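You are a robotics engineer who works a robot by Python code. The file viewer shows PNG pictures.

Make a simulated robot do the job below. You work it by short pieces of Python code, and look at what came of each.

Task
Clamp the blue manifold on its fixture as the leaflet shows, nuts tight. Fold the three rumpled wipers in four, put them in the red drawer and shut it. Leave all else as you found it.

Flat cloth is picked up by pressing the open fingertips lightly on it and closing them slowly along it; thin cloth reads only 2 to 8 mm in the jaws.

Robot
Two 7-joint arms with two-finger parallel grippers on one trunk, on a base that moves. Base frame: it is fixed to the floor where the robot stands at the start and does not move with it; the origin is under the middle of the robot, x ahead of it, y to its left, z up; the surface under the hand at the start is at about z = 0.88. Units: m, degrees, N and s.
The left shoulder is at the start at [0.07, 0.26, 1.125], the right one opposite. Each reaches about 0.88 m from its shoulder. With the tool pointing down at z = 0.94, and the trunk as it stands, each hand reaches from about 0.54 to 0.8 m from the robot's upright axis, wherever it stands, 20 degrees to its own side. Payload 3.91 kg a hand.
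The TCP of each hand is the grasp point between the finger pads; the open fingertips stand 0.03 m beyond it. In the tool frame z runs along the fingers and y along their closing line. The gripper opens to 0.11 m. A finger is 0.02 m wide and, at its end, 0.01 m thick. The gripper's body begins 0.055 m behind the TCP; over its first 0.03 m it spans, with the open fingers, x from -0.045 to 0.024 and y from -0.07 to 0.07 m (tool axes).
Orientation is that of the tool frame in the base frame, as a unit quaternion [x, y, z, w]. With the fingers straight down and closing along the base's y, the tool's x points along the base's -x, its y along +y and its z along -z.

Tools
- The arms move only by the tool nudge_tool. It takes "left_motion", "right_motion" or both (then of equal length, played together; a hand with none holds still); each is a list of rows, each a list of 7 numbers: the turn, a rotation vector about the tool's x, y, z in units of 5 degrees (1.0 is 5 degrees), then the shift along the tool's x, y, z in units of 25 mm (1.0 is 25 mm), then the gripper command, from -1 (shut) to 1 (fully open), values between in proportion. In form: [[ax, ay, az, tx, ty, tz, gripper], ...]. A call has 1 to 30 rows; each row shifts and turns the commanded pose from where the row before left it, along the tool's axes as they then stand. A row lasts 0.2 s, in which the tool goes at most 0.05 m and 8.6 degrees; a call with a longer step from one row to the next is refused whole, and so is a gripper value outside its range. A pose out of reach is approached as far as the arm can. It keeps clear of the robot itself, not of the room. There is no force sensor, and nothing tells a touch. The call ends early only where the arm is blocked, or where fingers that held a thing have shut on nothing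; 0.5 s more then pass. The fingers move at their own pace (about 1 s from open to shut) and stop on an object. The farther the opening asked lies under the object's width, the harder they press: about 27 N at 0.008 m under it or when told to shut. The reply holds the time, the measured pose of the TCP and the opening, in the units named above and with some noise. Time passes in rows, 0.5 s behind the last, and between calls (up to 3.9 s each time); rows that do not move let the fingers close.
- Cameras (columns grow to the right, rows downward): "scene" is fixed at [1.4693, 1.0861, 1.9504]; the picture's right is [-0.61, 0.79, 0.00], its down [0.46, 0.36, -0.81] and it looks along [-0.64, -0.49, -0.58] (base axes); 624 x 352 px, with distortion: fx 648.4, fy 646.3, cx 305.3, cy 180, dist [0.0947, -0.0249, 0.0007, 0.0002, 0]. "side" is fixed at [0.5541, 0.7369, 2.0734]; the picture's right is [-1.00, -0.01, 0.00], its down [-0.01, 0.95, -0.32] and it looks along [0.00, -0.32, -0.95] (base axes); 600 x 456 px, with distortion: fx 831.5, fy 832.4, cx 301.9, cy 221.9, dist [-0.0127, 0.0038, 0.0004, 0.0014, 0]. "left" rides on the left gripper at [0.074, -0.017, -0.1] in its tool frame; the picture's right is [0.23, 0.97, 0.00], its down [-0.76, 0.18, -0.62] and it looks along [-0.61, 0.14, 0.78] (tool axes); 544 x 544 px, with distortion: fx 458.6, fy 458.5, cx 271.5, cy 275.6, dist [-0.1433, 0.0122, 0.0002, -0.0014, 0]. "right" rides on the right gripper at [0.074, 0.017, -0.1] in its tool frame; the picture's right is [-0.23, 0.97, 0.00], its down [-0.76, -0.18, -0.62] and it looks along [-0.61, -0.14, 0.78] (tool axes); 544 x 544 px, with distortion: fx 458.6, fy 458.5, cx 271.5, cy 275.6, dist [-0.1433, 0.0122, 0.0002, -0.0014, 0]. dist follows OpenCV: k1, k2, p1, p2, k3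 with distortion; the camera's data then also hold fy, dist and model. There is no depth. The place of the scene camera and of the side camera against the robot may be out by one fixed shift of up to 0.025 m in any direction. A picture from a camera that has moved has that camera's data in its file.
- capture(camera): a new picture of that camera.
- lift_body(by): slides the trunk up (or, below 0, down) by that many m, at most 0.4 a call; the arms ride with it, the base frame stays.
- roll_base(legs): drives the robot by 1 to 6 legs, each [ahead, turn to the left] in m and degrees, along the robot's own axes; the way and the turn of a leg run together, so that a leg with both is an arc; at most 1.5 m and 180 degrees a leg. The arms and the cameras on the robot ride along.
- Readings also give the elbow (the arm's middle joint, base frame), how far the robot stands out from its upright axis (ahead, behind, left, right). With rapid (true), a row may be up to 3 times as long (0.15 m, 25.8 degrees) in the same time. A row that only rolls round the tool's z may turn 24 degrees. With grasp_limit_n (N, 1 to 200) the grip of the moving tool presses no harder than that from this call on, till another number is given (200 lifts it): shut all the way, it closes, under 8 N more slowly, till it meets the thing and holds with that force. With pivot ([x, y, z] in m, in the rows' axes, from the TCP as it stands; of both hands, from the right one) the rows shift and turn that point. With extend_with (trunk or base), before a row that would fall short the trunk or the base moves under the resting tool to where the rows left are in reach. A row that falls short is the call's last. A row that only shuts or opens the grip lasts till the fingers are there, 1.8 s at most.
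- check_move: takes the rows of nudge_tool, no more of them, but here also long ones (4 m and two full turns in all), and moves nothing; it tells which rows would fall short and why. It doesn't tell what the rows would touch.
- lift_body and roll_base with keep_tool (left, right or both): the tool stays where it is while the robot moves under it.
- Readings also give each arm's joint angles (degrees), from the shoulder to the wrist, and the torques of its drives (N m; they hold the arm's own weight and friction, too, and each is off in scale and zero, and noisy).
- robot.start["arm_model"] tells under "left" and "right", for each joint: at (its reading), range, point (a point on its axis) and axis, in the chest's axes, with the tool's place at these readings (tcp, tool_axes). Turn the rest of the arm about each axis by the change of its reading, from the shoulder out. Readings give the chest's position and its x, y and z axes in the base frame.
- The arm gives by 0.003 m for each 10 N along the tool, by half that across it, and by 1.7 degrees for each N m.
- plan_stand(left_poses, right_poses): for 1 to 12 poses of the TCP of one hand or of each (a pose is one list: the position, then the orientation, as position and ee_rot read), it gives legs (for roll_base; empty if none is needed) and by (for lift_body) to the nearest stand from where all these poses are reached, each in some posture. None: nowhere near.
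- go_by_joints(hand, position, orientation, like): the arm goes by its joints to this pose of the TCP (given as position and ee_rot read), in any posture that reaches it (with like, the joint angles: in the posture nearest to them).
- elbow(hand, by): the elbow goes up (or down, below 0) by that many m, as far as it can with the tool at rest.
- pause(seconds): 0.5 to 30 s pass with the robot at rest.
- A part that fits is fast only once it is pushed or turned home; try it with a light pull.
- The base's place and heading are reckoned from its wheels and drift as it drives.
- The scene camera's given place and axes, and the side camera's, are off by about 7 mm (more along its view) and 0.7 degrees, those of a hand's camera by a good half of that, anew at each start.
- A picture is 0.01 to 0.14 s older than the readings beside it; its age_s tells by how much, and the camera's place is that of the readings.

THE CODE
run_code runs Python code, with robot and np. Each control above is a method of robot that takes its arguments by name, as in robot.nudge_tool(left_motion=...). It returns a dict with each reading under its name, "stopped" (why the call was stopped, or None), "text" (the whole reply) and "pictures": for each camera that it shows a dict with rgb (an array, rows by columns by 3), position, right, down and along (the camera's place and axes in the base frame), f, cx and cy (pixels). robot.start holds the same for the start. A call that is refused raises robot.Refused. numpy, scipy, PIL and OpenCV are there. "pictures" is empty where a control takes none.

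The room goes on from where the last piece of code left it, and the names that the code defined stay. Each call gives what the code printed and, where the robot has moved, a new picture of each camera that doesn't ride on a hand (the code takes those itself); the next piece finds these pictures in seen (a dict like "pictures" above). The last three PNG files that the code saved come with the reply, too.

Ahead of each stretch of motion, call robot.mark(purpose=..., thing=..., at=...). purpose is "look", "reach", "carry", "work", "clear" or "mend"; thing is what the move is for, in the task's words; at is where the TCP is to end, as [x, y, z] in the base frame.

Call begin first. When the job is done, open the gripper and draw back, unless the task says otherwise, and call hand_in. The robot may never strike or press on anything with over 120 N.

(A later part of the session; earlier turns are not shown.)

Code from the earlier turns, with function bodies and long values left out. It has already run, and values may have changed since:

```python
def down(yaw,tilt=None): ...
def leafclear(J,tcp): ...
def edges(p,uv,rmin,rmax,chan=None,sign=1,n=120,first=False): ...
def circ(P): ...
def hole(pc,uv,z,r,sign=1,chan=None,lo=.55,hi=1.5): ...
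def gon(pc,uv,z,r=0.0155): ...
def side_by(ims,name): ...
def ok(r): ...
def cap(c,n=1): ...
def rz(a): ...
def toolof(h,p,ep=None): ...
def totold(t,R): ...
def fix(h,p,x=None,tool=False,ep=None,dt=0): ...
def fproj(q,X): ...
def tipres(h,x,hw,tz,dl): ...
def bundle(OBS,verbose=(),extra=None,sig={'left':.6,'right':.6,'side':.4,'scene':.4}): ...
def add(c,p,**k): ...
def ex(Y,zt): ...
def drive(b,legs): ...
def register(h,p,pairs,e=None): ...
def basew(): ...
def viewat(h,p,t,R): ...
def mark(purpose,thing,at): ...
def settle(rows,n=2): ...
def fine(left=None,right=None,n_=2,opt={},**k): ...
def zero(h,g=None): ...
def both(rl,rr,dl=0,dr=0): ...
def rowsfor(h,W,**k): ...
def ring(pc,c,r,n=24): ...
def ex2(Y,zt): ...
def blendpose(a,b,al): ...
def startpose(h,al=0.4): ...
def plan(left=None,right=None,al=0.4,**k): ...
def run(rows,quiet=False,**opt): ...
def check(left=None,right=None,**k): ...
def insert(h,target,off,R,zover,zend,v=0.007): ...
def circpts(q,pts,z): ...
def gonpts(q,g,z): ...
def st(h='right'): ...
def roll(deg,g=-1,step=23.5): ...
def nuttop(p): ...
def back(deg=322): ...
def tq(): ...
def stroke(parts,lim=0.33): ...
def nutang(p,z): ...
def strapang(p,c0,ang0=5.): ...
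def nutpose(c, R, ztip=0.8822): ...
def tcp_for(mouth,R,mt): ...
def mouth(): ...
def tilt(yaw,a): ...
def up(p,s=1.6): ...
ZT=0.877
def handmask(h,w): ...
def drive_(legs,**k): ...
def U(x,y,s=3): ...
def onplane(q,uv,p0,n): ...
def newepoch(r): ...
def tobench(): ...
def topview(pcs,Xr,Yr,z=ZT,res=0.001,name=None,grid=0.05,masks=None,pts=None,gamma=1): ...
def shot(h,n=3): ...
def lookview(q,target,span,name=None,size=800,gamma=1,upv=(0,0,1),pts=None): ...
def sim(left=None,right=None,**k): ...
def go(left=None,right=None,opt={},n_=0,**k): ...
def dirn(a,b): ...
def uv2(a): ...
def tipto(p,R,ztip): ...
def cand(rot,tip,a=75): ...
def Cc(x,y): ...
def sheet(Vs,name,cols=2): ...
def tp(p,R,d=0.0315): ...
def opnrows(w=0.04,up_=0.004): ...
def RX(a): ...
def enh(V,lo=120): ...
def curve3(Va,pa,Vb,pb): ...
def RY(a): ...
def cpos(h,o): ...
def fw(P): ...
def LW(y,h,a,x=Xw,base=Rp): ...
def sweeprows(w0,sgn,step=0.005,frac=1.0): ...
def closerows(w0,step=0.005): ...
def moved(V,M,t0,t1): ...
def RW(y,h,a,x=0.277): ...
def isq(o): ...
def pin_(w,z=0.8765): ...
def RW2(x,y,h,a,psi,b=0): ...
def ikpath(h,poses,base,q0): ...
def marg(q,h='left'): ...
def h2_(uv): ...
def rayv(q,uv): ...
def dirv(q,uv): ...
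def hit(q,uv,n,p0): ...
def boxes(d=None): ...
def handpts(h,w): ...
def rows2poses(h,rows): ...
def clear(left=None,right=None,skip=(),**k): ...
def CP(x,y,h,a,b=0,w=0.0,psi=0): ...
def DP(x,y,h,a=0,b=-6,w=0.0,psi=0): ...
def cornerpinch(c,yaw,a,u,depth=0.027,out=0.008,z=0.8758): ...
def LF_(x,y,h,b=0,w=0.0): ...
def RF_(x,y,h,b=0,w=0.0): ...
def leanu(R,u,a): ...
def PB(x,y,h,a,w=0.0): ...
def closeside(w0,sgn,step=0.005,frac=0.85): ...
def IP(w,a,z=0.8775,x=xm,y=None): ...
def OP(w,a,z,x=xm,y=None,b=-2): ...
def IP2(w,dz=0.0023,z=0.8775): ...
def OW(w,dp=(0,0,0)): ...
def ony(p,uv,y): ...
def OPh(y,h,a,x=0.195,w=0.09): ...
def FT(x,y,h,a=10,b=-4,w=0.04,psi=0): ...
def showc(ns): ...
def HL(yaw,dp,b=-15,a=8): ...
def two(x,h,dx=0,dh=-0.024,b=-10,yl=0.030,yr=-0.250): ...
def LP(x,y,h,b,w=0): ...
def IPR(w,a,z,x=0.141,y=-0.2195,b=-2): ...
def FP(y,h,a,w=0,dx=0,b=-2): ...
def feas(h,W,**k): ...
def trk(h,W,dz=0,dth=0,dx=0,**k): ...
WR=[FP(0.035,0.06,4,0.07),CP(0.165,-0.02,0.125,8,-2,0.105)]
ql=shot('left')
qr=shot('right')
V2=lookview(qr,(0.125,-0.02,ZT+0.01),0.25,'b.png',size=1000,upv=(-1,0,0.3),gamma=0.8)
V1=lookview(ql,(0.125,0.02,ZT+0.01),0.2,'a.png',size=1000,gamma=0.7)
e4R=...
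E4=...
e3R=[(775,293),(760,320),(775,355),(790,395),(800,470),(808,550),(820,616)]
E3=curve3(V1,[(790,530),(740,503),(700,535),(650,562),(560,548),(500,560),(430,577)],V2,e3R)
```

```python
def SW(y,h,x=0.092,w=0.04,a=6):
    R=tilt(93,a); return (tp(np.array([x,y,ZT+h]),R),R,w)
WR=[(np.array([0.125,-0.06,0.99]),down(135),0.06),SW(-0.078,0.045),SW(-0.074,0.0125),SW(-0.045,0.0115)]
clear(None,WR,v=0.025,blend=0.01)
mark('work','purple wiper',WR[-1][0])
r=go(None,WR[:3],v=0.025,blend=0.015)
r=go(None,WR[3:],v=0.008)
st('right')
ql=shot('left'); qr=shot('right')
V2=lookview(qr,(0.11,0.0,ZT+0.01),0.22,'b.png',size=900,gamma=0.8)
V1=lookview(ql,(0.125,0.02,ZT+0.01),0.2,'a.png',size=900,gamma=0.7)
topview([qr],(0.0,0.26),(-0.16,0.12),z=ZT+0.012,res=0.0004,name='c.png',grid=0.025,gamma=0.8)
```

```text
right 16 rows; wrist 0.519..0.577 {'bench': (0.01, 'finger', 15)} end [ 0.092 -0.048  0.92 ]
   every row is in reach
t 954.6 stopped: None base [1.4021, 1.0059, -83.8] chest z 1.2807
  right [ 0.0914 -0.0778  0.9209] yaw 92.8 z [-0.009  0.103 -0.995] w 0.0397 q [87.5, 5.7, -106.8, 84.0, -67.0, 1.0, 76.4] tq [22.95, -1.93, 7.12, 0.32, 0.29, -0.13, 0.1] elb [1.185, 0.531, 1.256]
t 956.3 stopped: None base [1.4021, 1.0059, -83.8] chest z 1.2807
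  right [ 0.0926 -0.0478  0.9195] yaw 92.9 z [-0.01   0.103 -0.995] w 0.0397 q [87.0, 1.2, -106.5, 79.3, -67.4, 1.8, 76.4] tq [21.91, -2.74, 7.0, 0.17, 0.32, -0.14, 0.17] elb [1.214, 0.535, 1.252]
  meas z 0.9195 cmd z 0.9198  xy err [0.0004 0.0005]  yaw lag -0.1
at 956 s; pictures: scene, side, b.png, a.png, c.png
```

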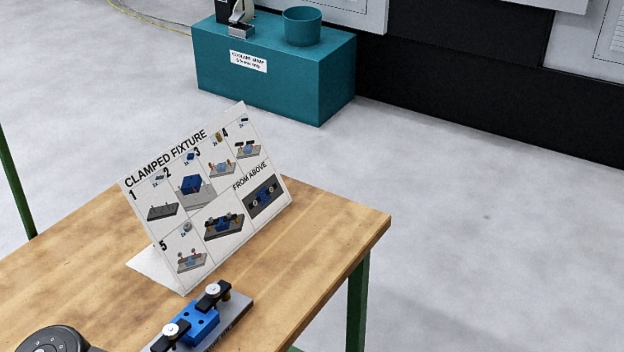

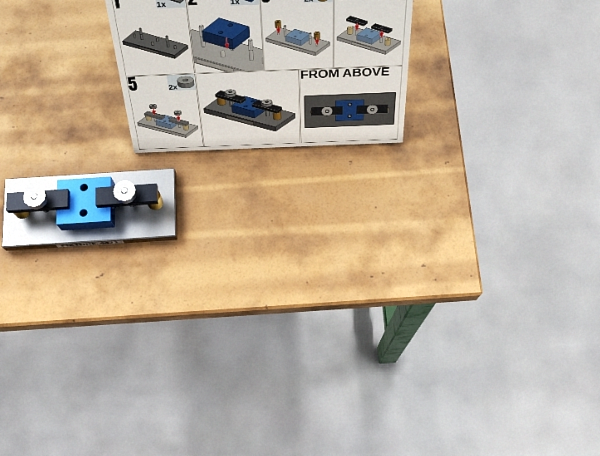

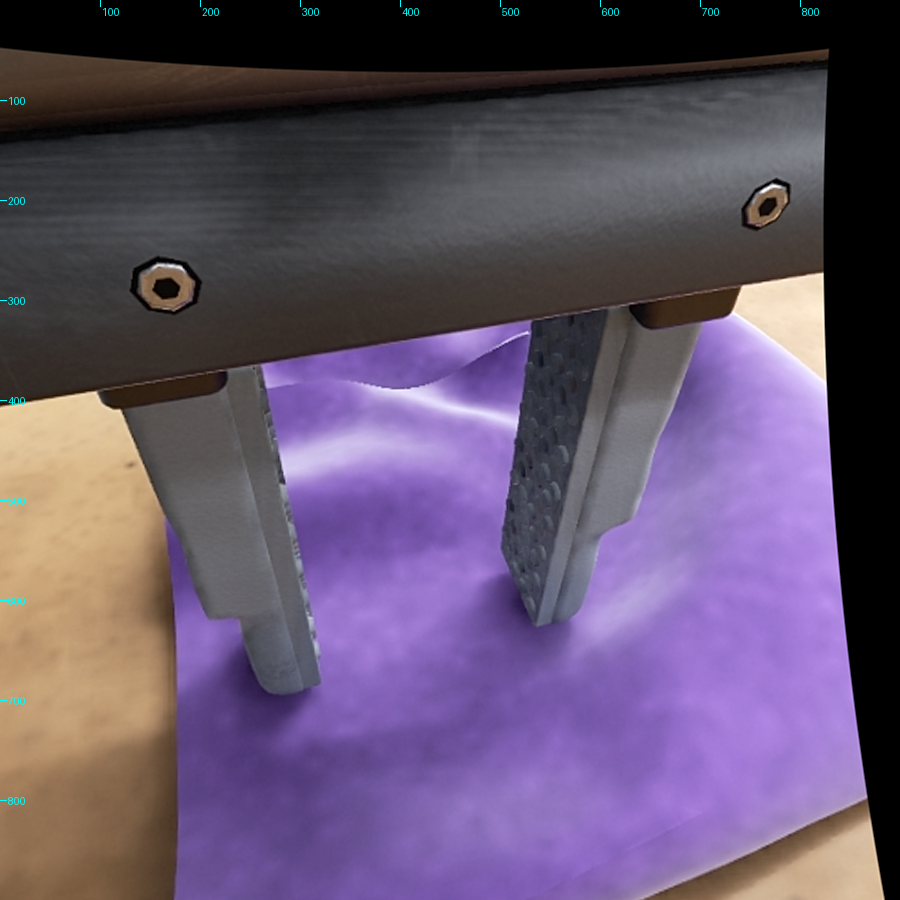

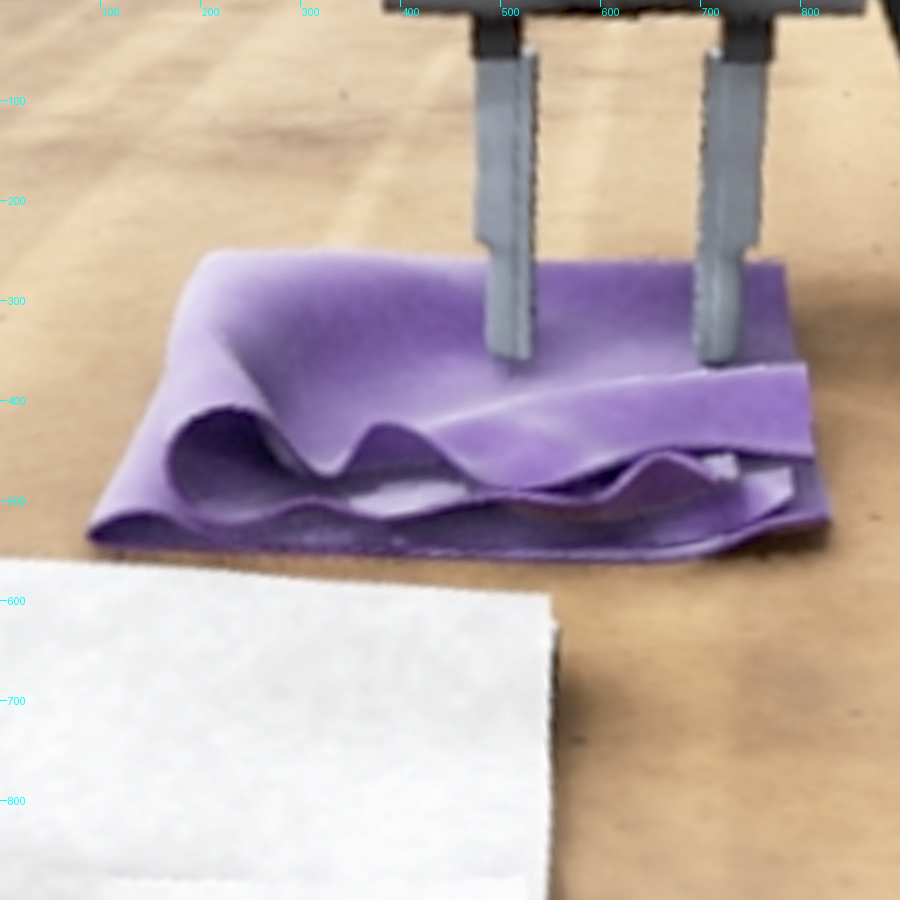

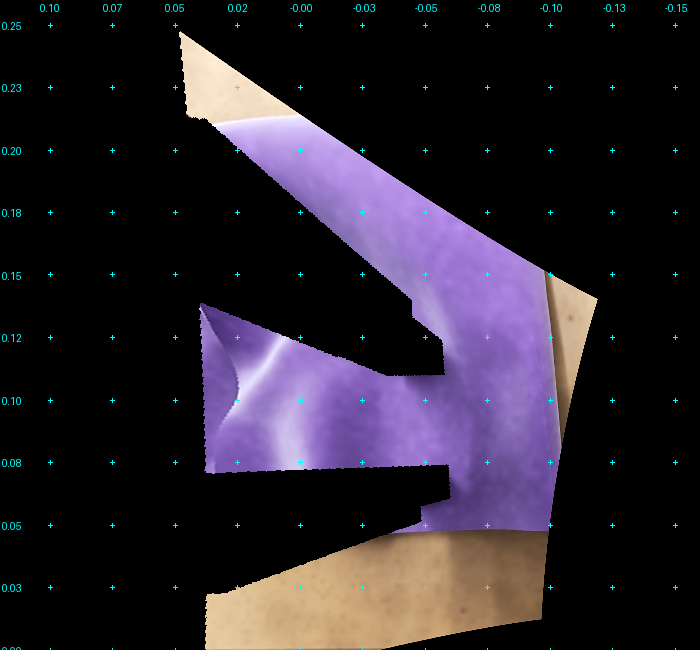

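```python
WR=[SW(-0.03,0.0102),SW(0.008,0.0102)]
mark('work','purple wiper',WR[-1][0])
r=go(None,WR,v=0.008,blend=0.005)
st('right')
ql=shot('left'); qr=shot('right')
V2=lookview(qr,(0.10,0.03,ZT+0.01),0.2,'b.png',size=900,gamma=0.8)
V1=lookview(ql,(0.125,0.02,ZT+0.01),0.2,'a.png',size=900,gamma=0.7)
topview([qr],(0.0,0.26),(-0.16,0.12),z=ZT+0.012,res=0.0004,name='c.png',grid=0.025,gamma=0.8)
```

```text
t 958.4 stopped: None base [1.4021, 1.0059, -83.8] chest z 1.2783
  right [0.0919 0.0047 0.9182] yaw 92.9 z [-0.004  0.107 -0.994] w 0.0397 q [87.4, -6.9, -108.0, 71.3, -66.3, 4.5, 77.2] tq [21.98, -2.55, 6.46, -0.3, 0.42, -0.09, 0.15] elb [1.266, 0.548, 1.252]
  meas z 0.9182 cmd z 0.9185  xy err [-0.0003 -0.0001]  yaw lag -0.1
at 958 s; pictures: scene, side, b.png, a.png, c.png
```

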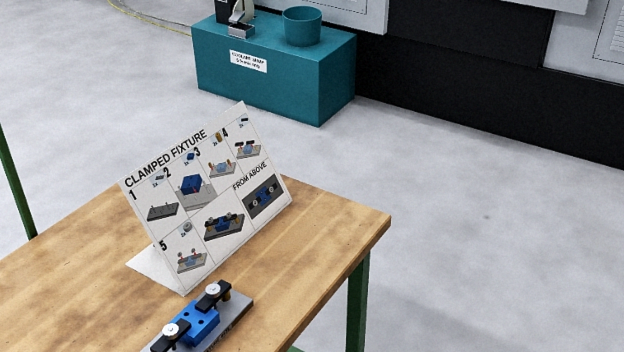

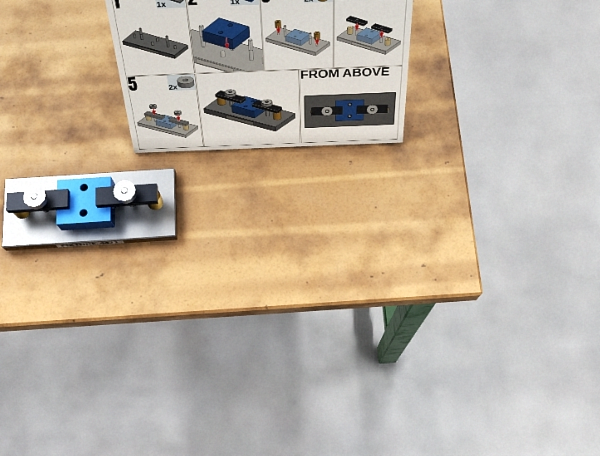

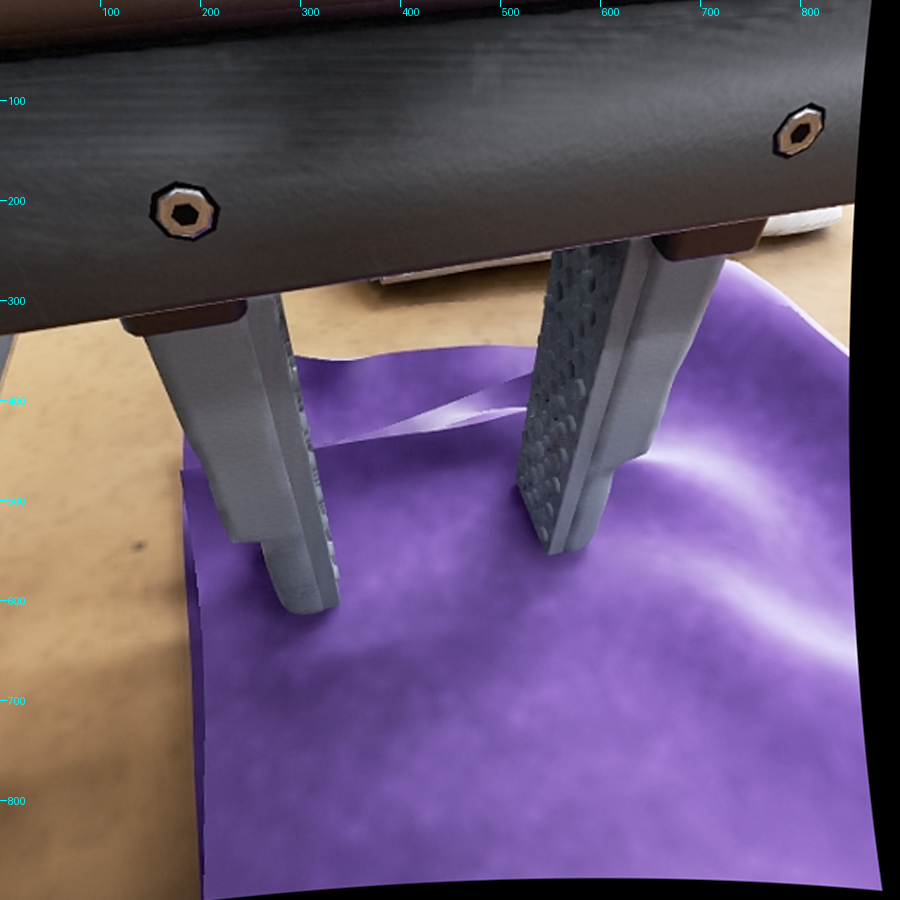

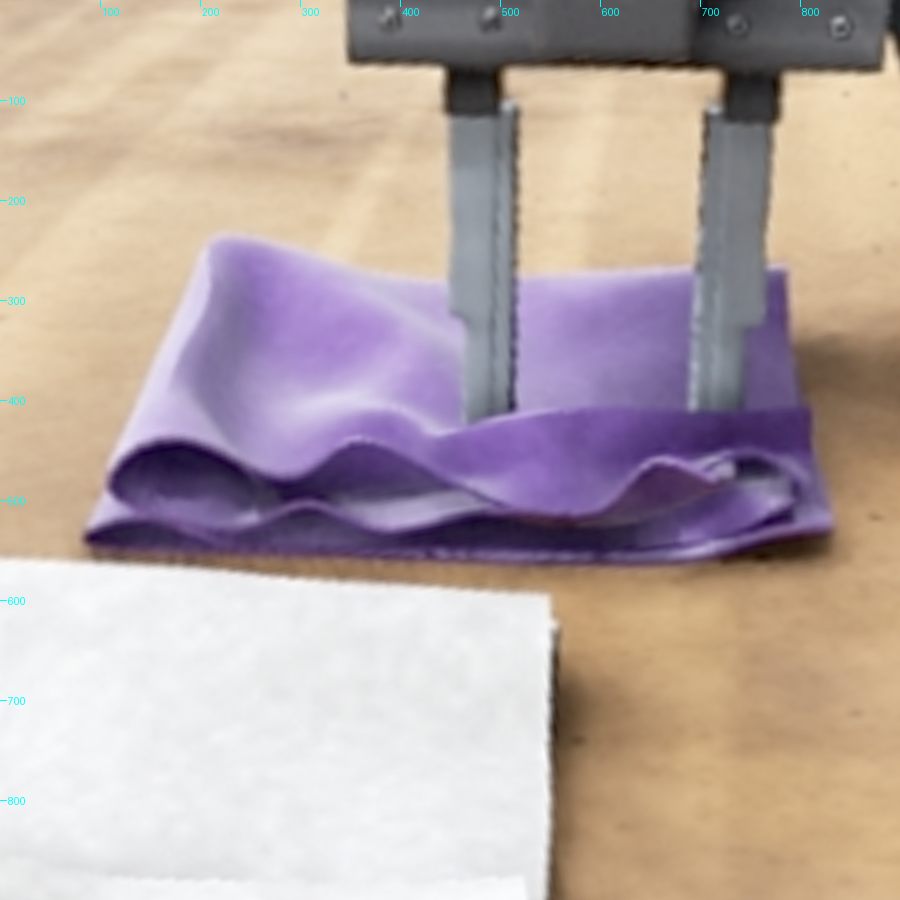

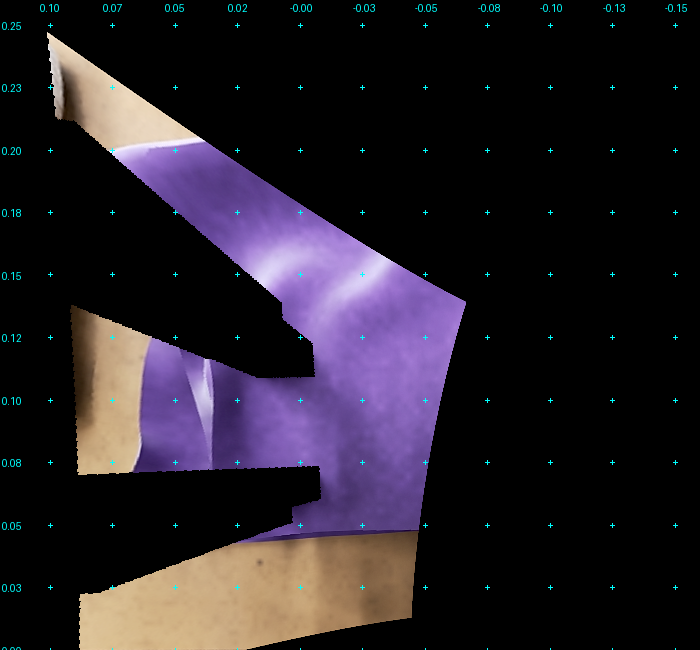

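```python
WR=[SW(0.008,0.04,w=0.045),(np.array([0.125,-0.07,1.01]),tilt(90,8),0.105)]
mark('clear','purple wiper',WR[-1][0])
r=go(None,WR,v=0.03,blend=0.02)
ql=shot('left'); qr=shot('right')
V2=lookview(qr,(0.12,-0.01,ZT+0.01),0.22,'b.png',size=1000,gamma=0.8)
V1=lookview(ql,(0.125,0.02,ZT+0.01),0.2,'a.png',size=900,gamma=0.7)
topview([qr],(0.0,0.26),(-0.16,0.12),z=ZT+0.012,res=0.0004,name='c.png',grid=0.025,gamma=0.8)
```

```text
t 960.1 stopped: None base [1.4021, 1.0059, -83.7] chest z 1.2794
  right [ 0.1251 -0.0708  1.0097] yaw 90.4 z [-0.    0.14 -0.99] w 0.105 q [97.0, 5.6, -104.3, 81.3, -69.6, 10.8, 77.4] tq [23.42, -2.21, 7.16, -1.15, 0.4, 0.0, 0.13] elb [1.185, 0.532, 1.318]
at 960 s; pictures: scene, side, b.png, a.png, c.png
```

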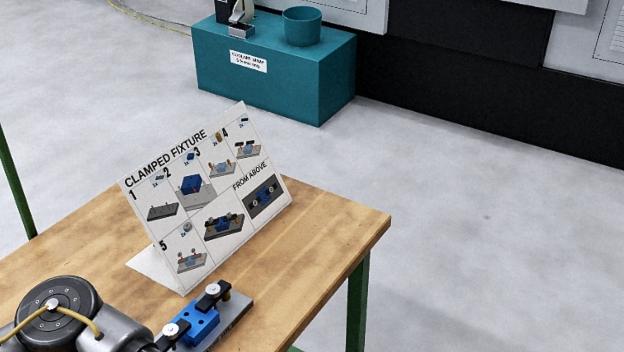

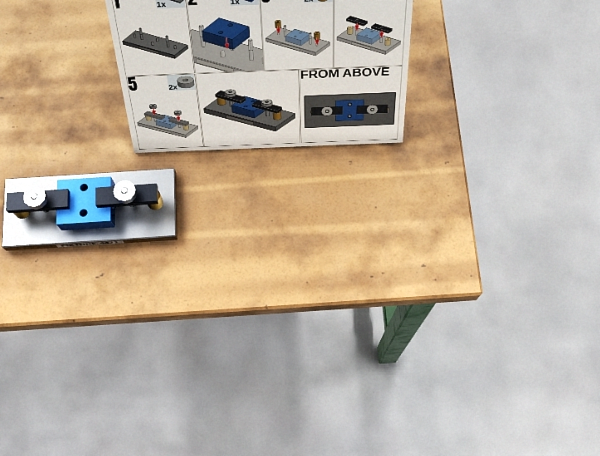

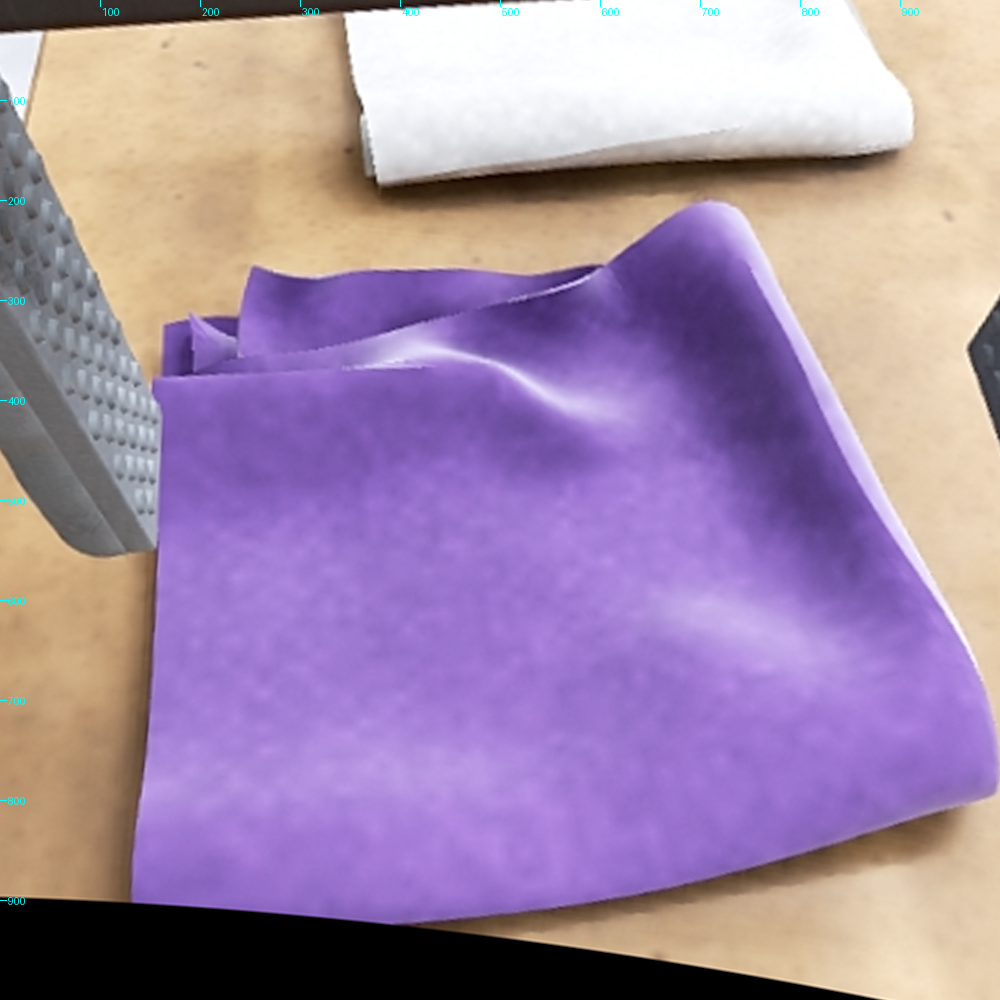

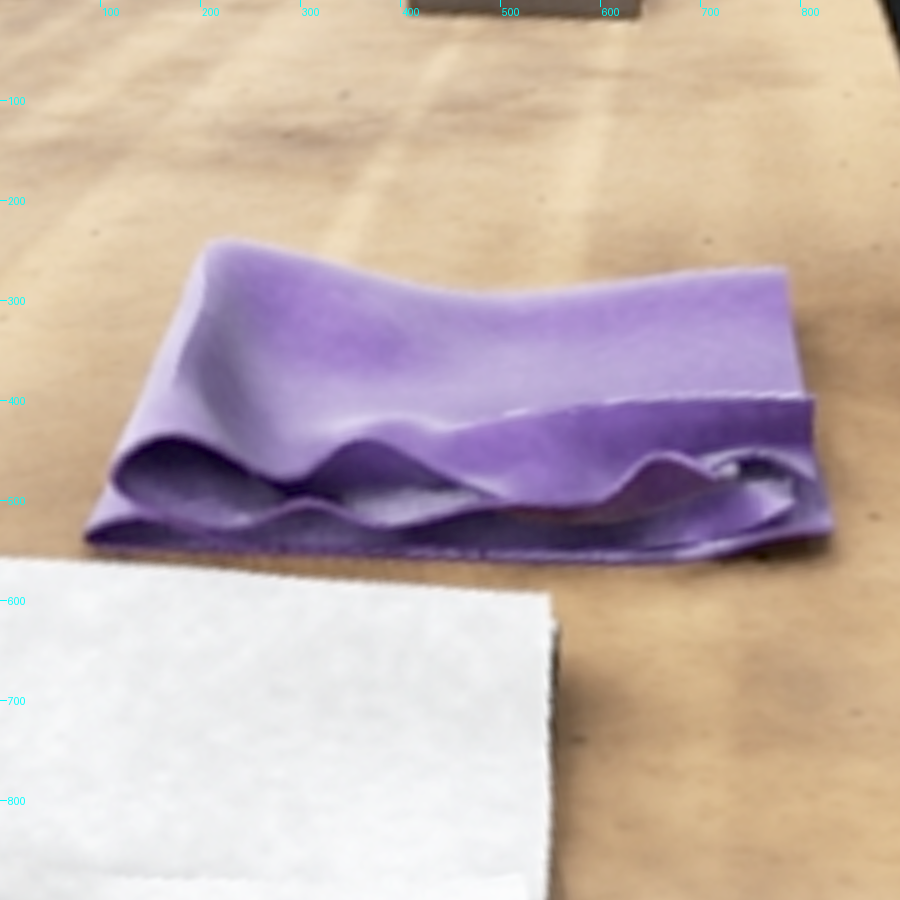

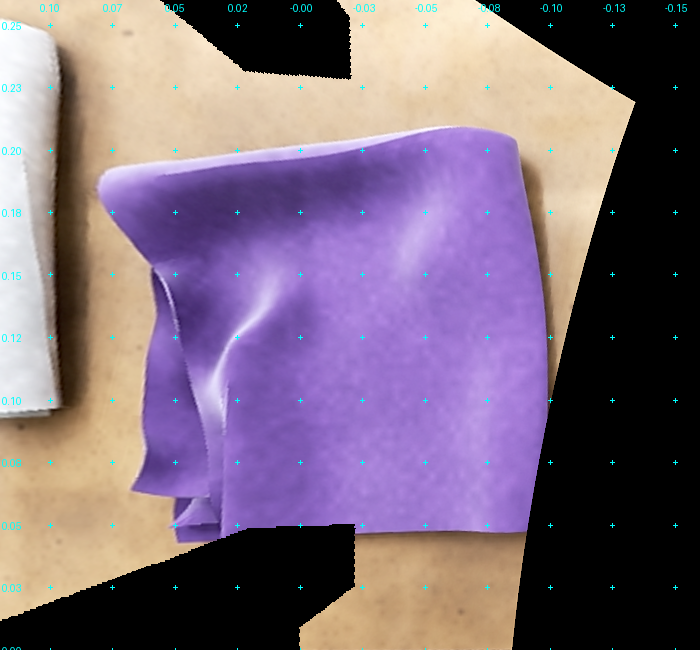

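```python
yf=0.137; xm=0.171
WL=[(np.array([0.15,0.19,1.0]),tilt(-140,12),0.06),IP(0.045,6,z=0.918,x=xm),IP(0.045,6,z=0.8825,x=xm)]
WR=[(np.array([0.02,-0.27,1.02]),tilt(85,42),0.105)]
clear(WL[:2],WR,v=0.033,w=8)
mark('reach','white wiper',WL[-1][0])
r=go(WL[:2],WR,v=0.033,w=8,blend=0.03)
r=go(WL[2:],None,v=0.014,n_=1); st('left')
ql=shot('left'); qr=shot('right')
V2=lookview(ql,(0.171,0.115,ZT+0.01),0.16,'a.png',size=800,upv=(-1,0,0.3),gamma=2)
V1=lookview(qr,(0.17,0.12,ZT+0.02),0.25,'b.png',size=800,gamma=1.5)
```

```text
left 15 rows; wrist 0.514..0.556 {'bench': (0.035, 'finger', 14)} end [0.17  0.111 0.947]
right 15 rows; wrist 0.393..0.526 {} end [ 0.02 -0.27  1.02]
   every row is in reach
t 963.5 stopped: None base [1.4021, 1.0059, -83.7] chest z 1.2815
  left [0.1695 0.1113 0.9459] yaw 179.5 z [ 0.038  0.11  -0.993] w 0.0461 q [98.6, 7.6, -126.7, 75.2, -62.5, 12.7, -22.7] tq [22.93, -0.27, 3.97, -3.32, -0.36, -0.24, -0.14] elb [1.734, 0.595, 1.32]
  right [ 0.0199 -0.2702  1.0195] yaw 85.2 z [ 0.057  0.668 -0.742] w 0.105 q [82.6, 61.3, -93.7, 120.8, -44.9, 10.3, 65.4] tq [14.66, -0.55, 7.7, 1.58, 1.42, 0.27, 0.03] elb [0.858, 0.667, 1.253]
t 964.9 stopped: None base [1.4021, 1.0059, -83.7] chest z 1.2816
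  left [0.1696 0.1108 0.9134] yaw 179.5 z [ 0.038  0.107 -0.994] w 0.0458 q [94.8, 6.8, -127.7, 72.0, -60.5, 11.2, -23.8] tq [19.94, -1.18, 3.36, -3.01, 0.09, -0.13, -0.15] elb [1.729, 0.593, 1.295]
  meas z 0.9134 cmd z 0.9110  xy err [-0.0001 -0.0006]  yaw lag 0.0
at 965 s; pictures: scene, side, a.png, b.png
```

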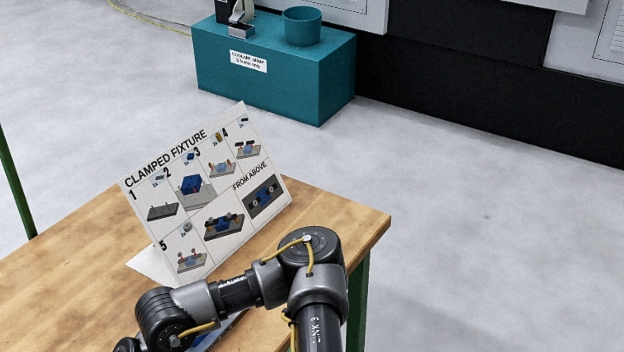

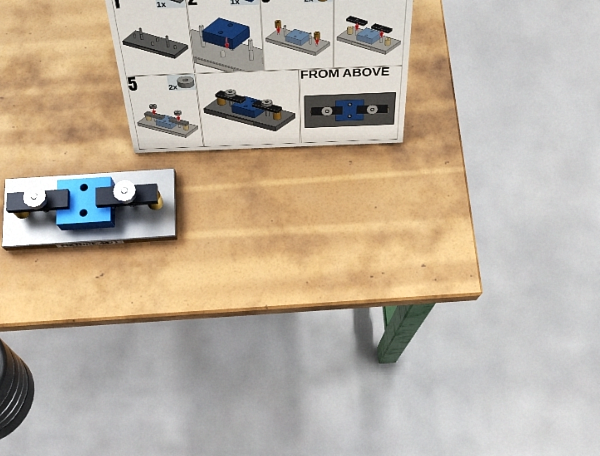

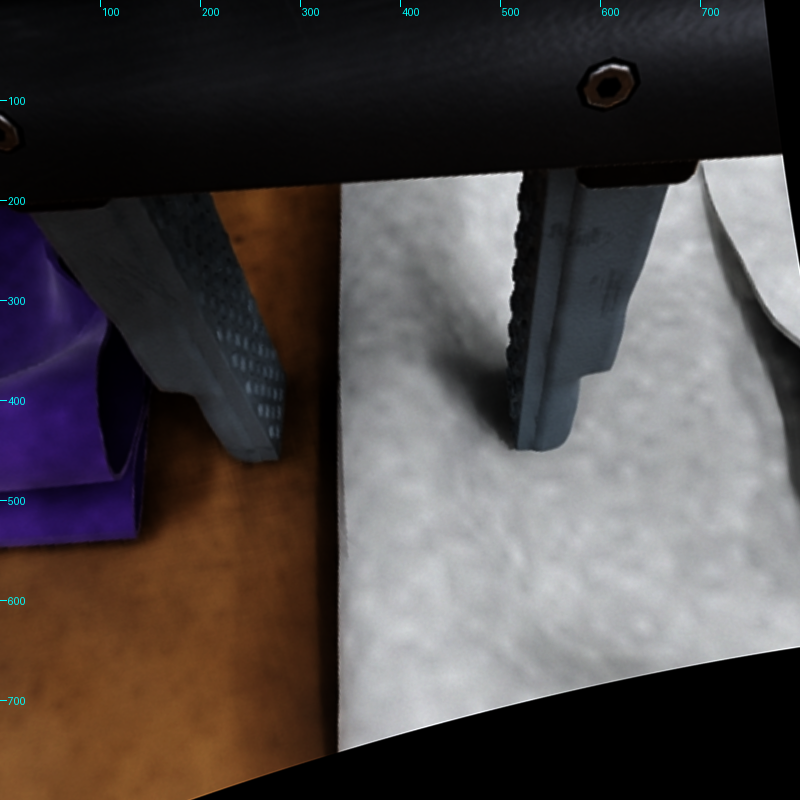

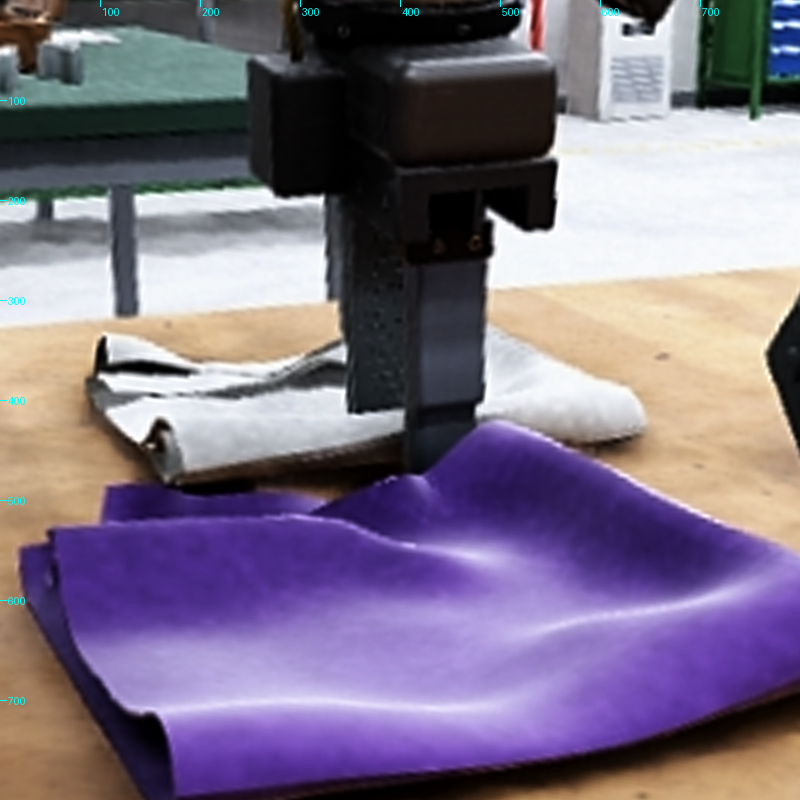

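```python
WL=[IP(0.036,6.5,z=0.8832,x=xm),IP(0.024,7,z=0.8832,x=xm),IP(0.013,7,z=0.8832,x=xm)]
e=IP(0.006,7,z=0.8834,x=xm);WL.append((e[0],e[1],0.0))
rows,_=plan(WL,None,v=0.003,al=0,blend=0.002,ease=False)
r=run({'left':rows['left']+[[0,0,0,0,0,0,-1]]}); st('left')
ql=shot('left'); qr=shot('right')
V2=lookview(ql,(0.171,0.135,ZT+0.01),0.16,'a.png',size=800,upv=(-1,0,0.3),gamma=2)
V1=lookview(qr,(0.17,0.14,ZT+0.02),0.22,'b.png',size=800,gamma=1.5)
```

```text
t 967.0 stopped: None base [1.4021, 1.0059, -83.8] chest z 1.2815
  left [0.1698 0.1298 0.9148] yaw 179.4 z [ 0.038  0.122 -0.992] w 0.0107 q [95.4, 8.7, -128.2, 73.4, -60.7, 10.6, -24.7] tq [21.77, -0.03, 3.66, -2.9, -0.37, -0.19, -0.11] elb [1.742, 0.595, 1.298]
  meas z 0.9148 cmd z 0.9138  xy err [-0.0001 -0.0004]  yaw lag -0.0
at 967 s; pictures: scene, side, a.png, b.png
```

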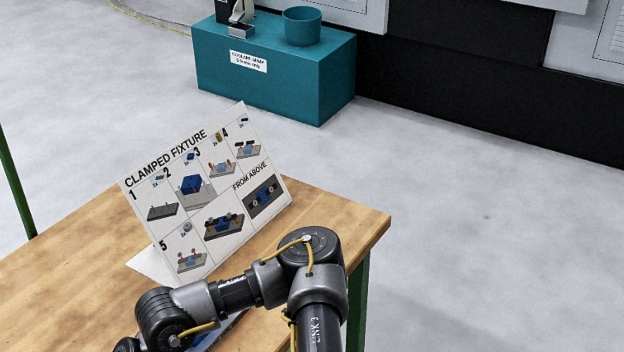

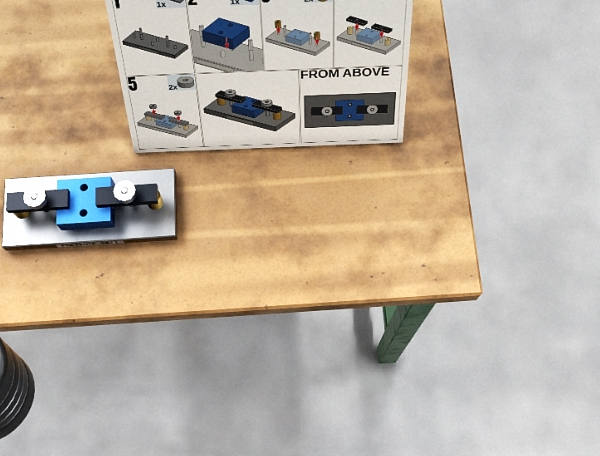

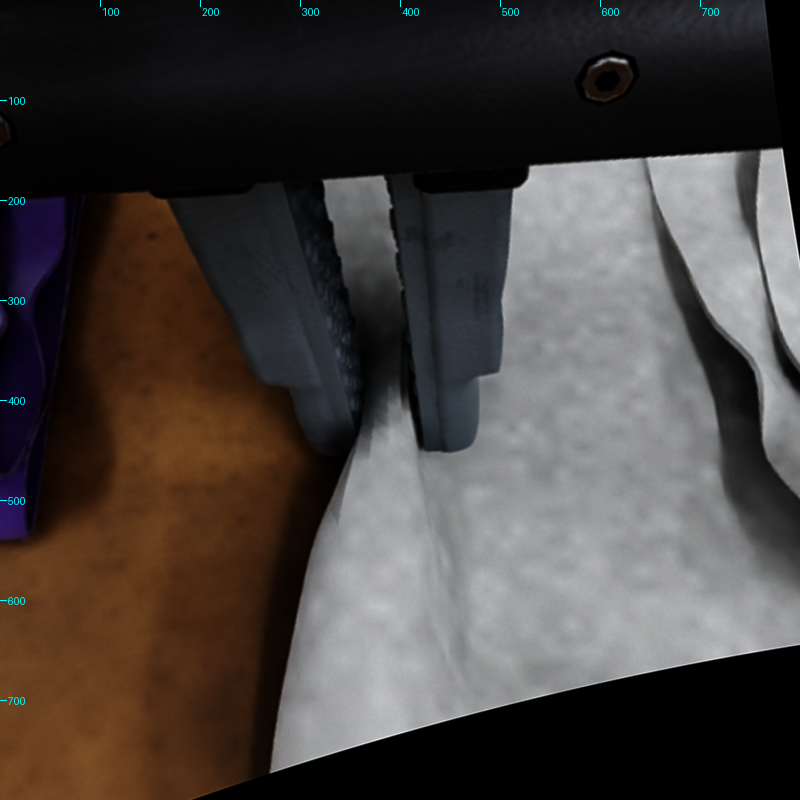

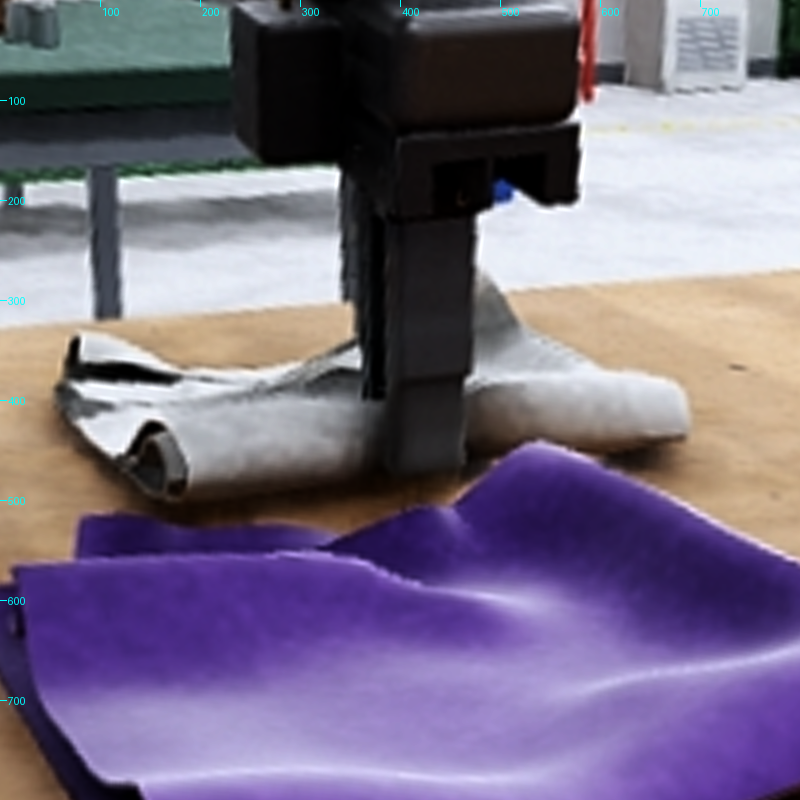

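```python
WL=[CP(0.171,0.142,0.04,5,-2),CP(0.165,0.20,0.13,2,-2),CP(0.15,0.215,0.19,0,-2)]
clear(WL,None,v=0.022,al=0)
mark('carry','white wiper',[-0.125,0.17,0.772])
r=go(WL,None,v=0.022,al=0)
robot.pause(seconds=0.8)
ql=shot('left',1); qr=shot('right',1)
V2=lookview(ql,(0.15,0.215,ZT+0.10),0.22,'a.png',size=900,upv=(-1,0,0.3),gamma=1.6)
V1=lookview(qr,(0.15,0.215,ZT+0.10),0.26,'b.png',size=900,gamma=1.3)
```

```text
left 11 rows; wrist 0.503..0.559 {'bench': (0.015, 'finger', 0)} end [0.149 0.215 1.098]
   every row is in reach
t 969.6 stopped: None base [1.4021, 1.0059, -83.8] chest z 1.2802
  left [0.1497 0.2148 1.098 ] yaw 179.7 z [ 0.032  0.002 -0.999] w 0.009 q [116.9, 26.9, -123.7, 90.1, -68.3, 22.2, -30.2] tq [21.19, -2.61, 5.18, -4.26, -0.15, -0.02, -0.16] elb [1.85, 0.666, 1.423]
at 972 s; pictures: scene, side, a.png, b.png
```

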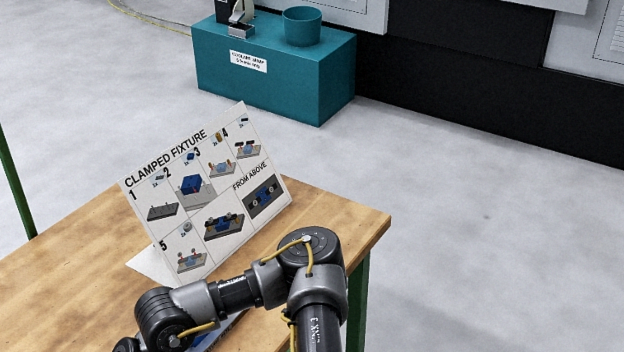

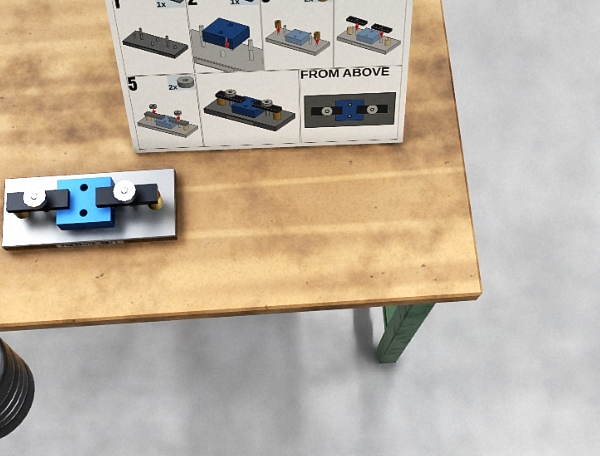

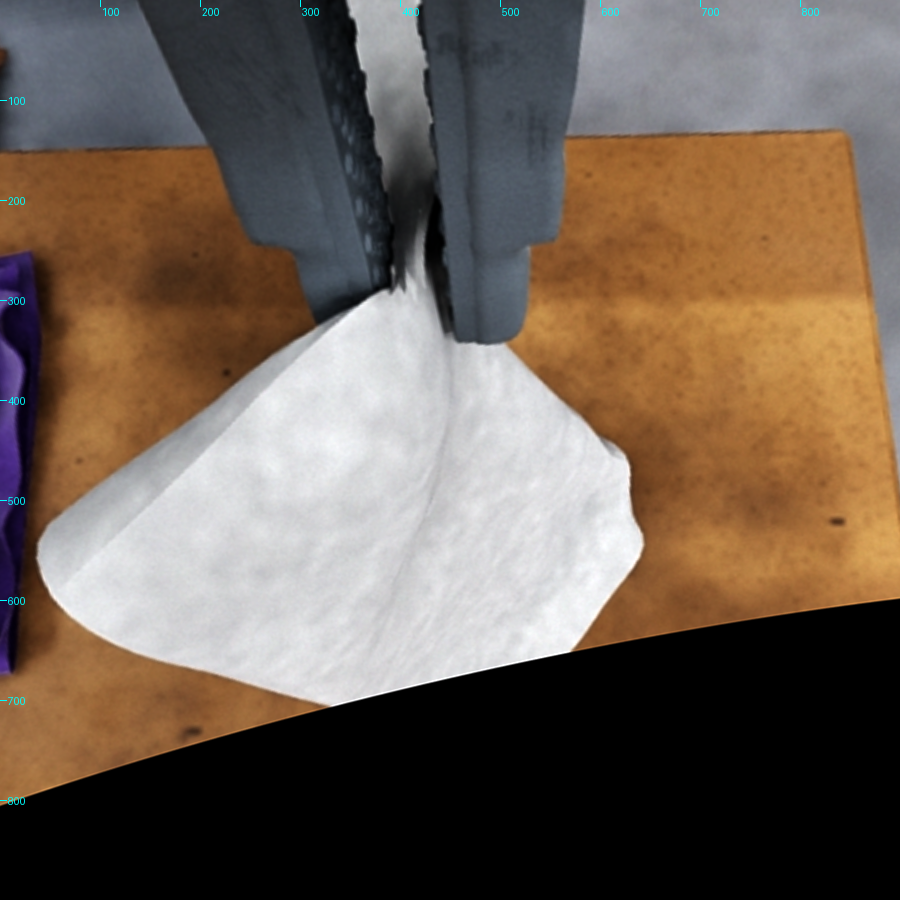

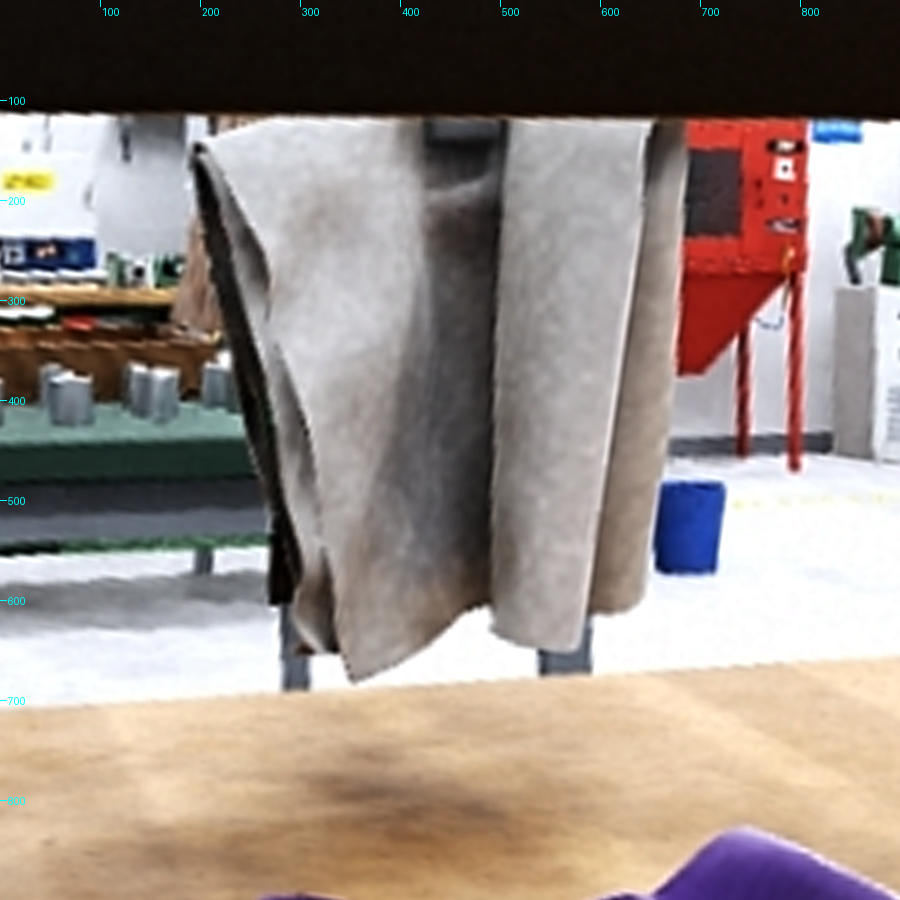

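```python
ql=shot('left',3); qr=shot('right',3)
V2=lookview(ql,(0.15,0.24,ZT+0.05),0.13,'a.png',size=900,upv=(-1,0,0.3),gamma=3.5)
V1=lookview(qr,(0.15,0.2,ZT+0.07),0.15,'b.png',size=1000,gamma=0.7)
```

```text
at 972 s; pictures: a.png, b.png
```

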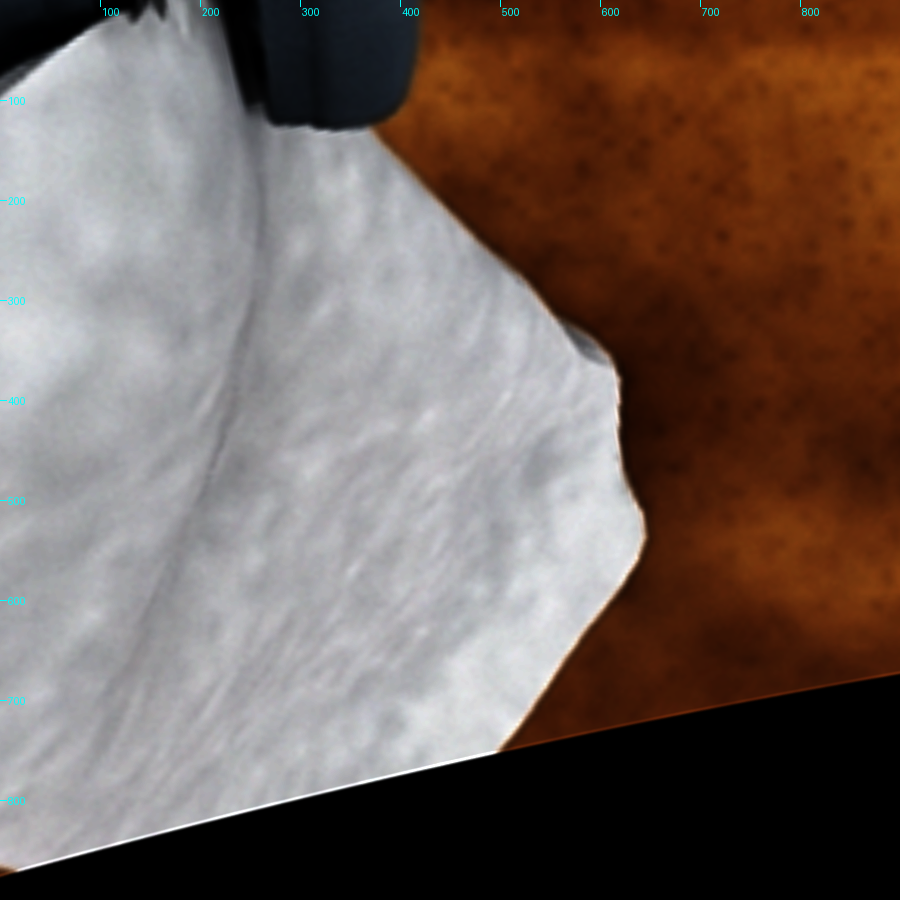

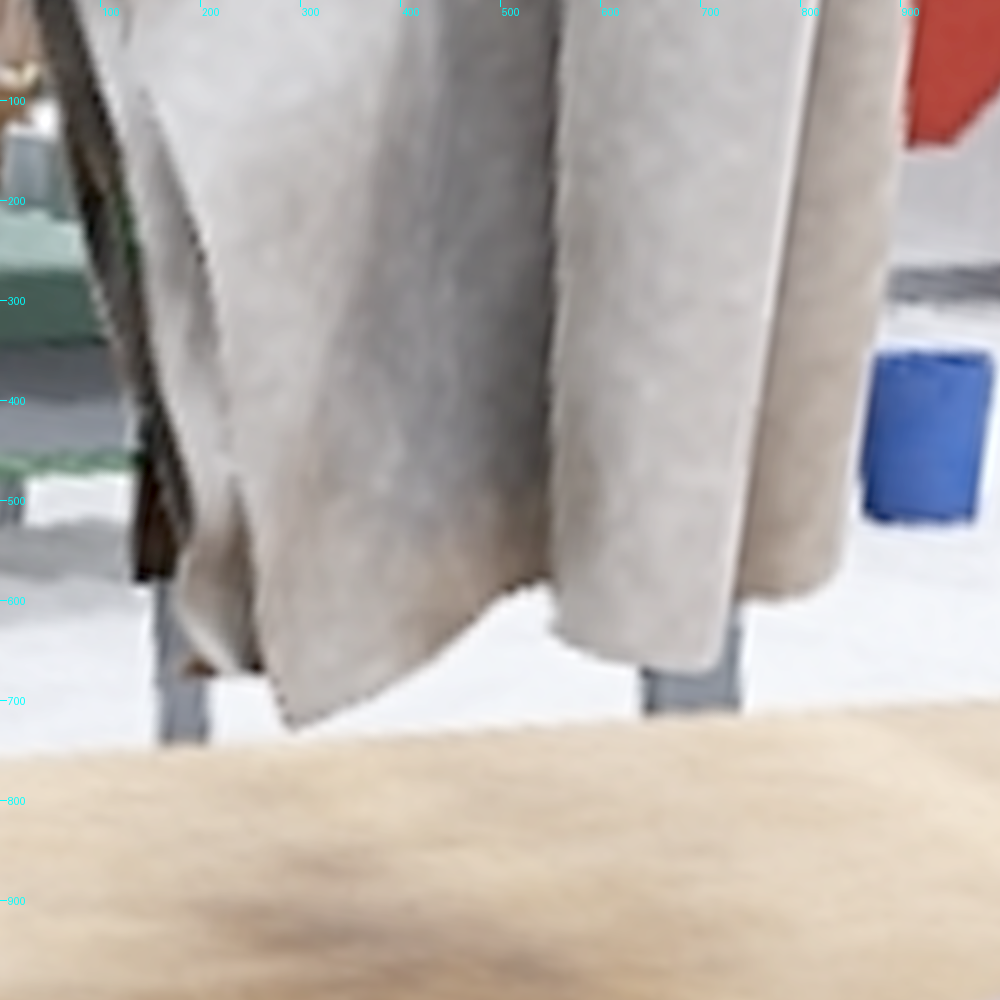

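```python
WLa=[CP(0.045,0.165,0.19,0,2),CP(-0.122,0.04,0.186,0,8),DP(-0.125,0.168,0.20,0,9)]
WRa=[(np.array([-0.03,-0.27,1.0]),tilt(101,32),0.105)]
WLb=[DP(-0.125,0.142,0.166,0,3),DP(-0.125,0.10,0.132,2,-3),DP(-0.125,0.022,0.052,10,-5),DP(-0.125,-0.012,0.029,16,-5),DP(-0.125,-0.046,0.024,20,-5)]
clear(WLa,WRa,v=0.03,blend=0.025)
for a in (20,14,8):
    WLb=[DP(-0.125,0.142,0.166,0,3),DP(-0.125,0.10,0.132,2,-3),DP(-0.125,0.022,0.052,a*.5,-5),DP(-0.125,-0.012,0.029,a*.8,-5),DP(-0.125,-0.046,0.024,a,-5)]
    print(a);clear(WLa+WLb,None,v=0.04,blend=0.02)
```

```text
left 19 rows; wrist 0.297..0.493 {} end [-0.12   0.168  0.953]
right 19 rows; wrist 0.370..0.393 {} end [-0.03 -0.27  1.  ]
   every row is in reach
20
left 22 rows; wrist 0.297..0.512 {'bench': (0.033, 'cam', 21), 'floor': (0.02, 'finger', 21)} end [-0.128 -0.057  0.775]
   left hand would fall short: row 22 (row 22: the arm would meet the robot's body; short by 0.007 m and 1.0 degrees; the last pose is in reach with the trunk moved by 0.05 m; with extend_with the robot looks for a place from which the rows are in reach)
14
left 22 rows; wrist 0.297..0.493 {'bench': (0.034, 'cam', 21), 'floor': (0.021, 'finger', 21)} end [-0.128 -0.054  0.776]
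   every row is in reach
8
left 22 rows; wrist 0.297..0.489 {'bench': (0.034, 'cam', 21), 'floor': (0.022, 'finger', 21)} end [-0.128 -0.05   0.777]
   every row is in reach
at 972 s; pictures: scene, side
```

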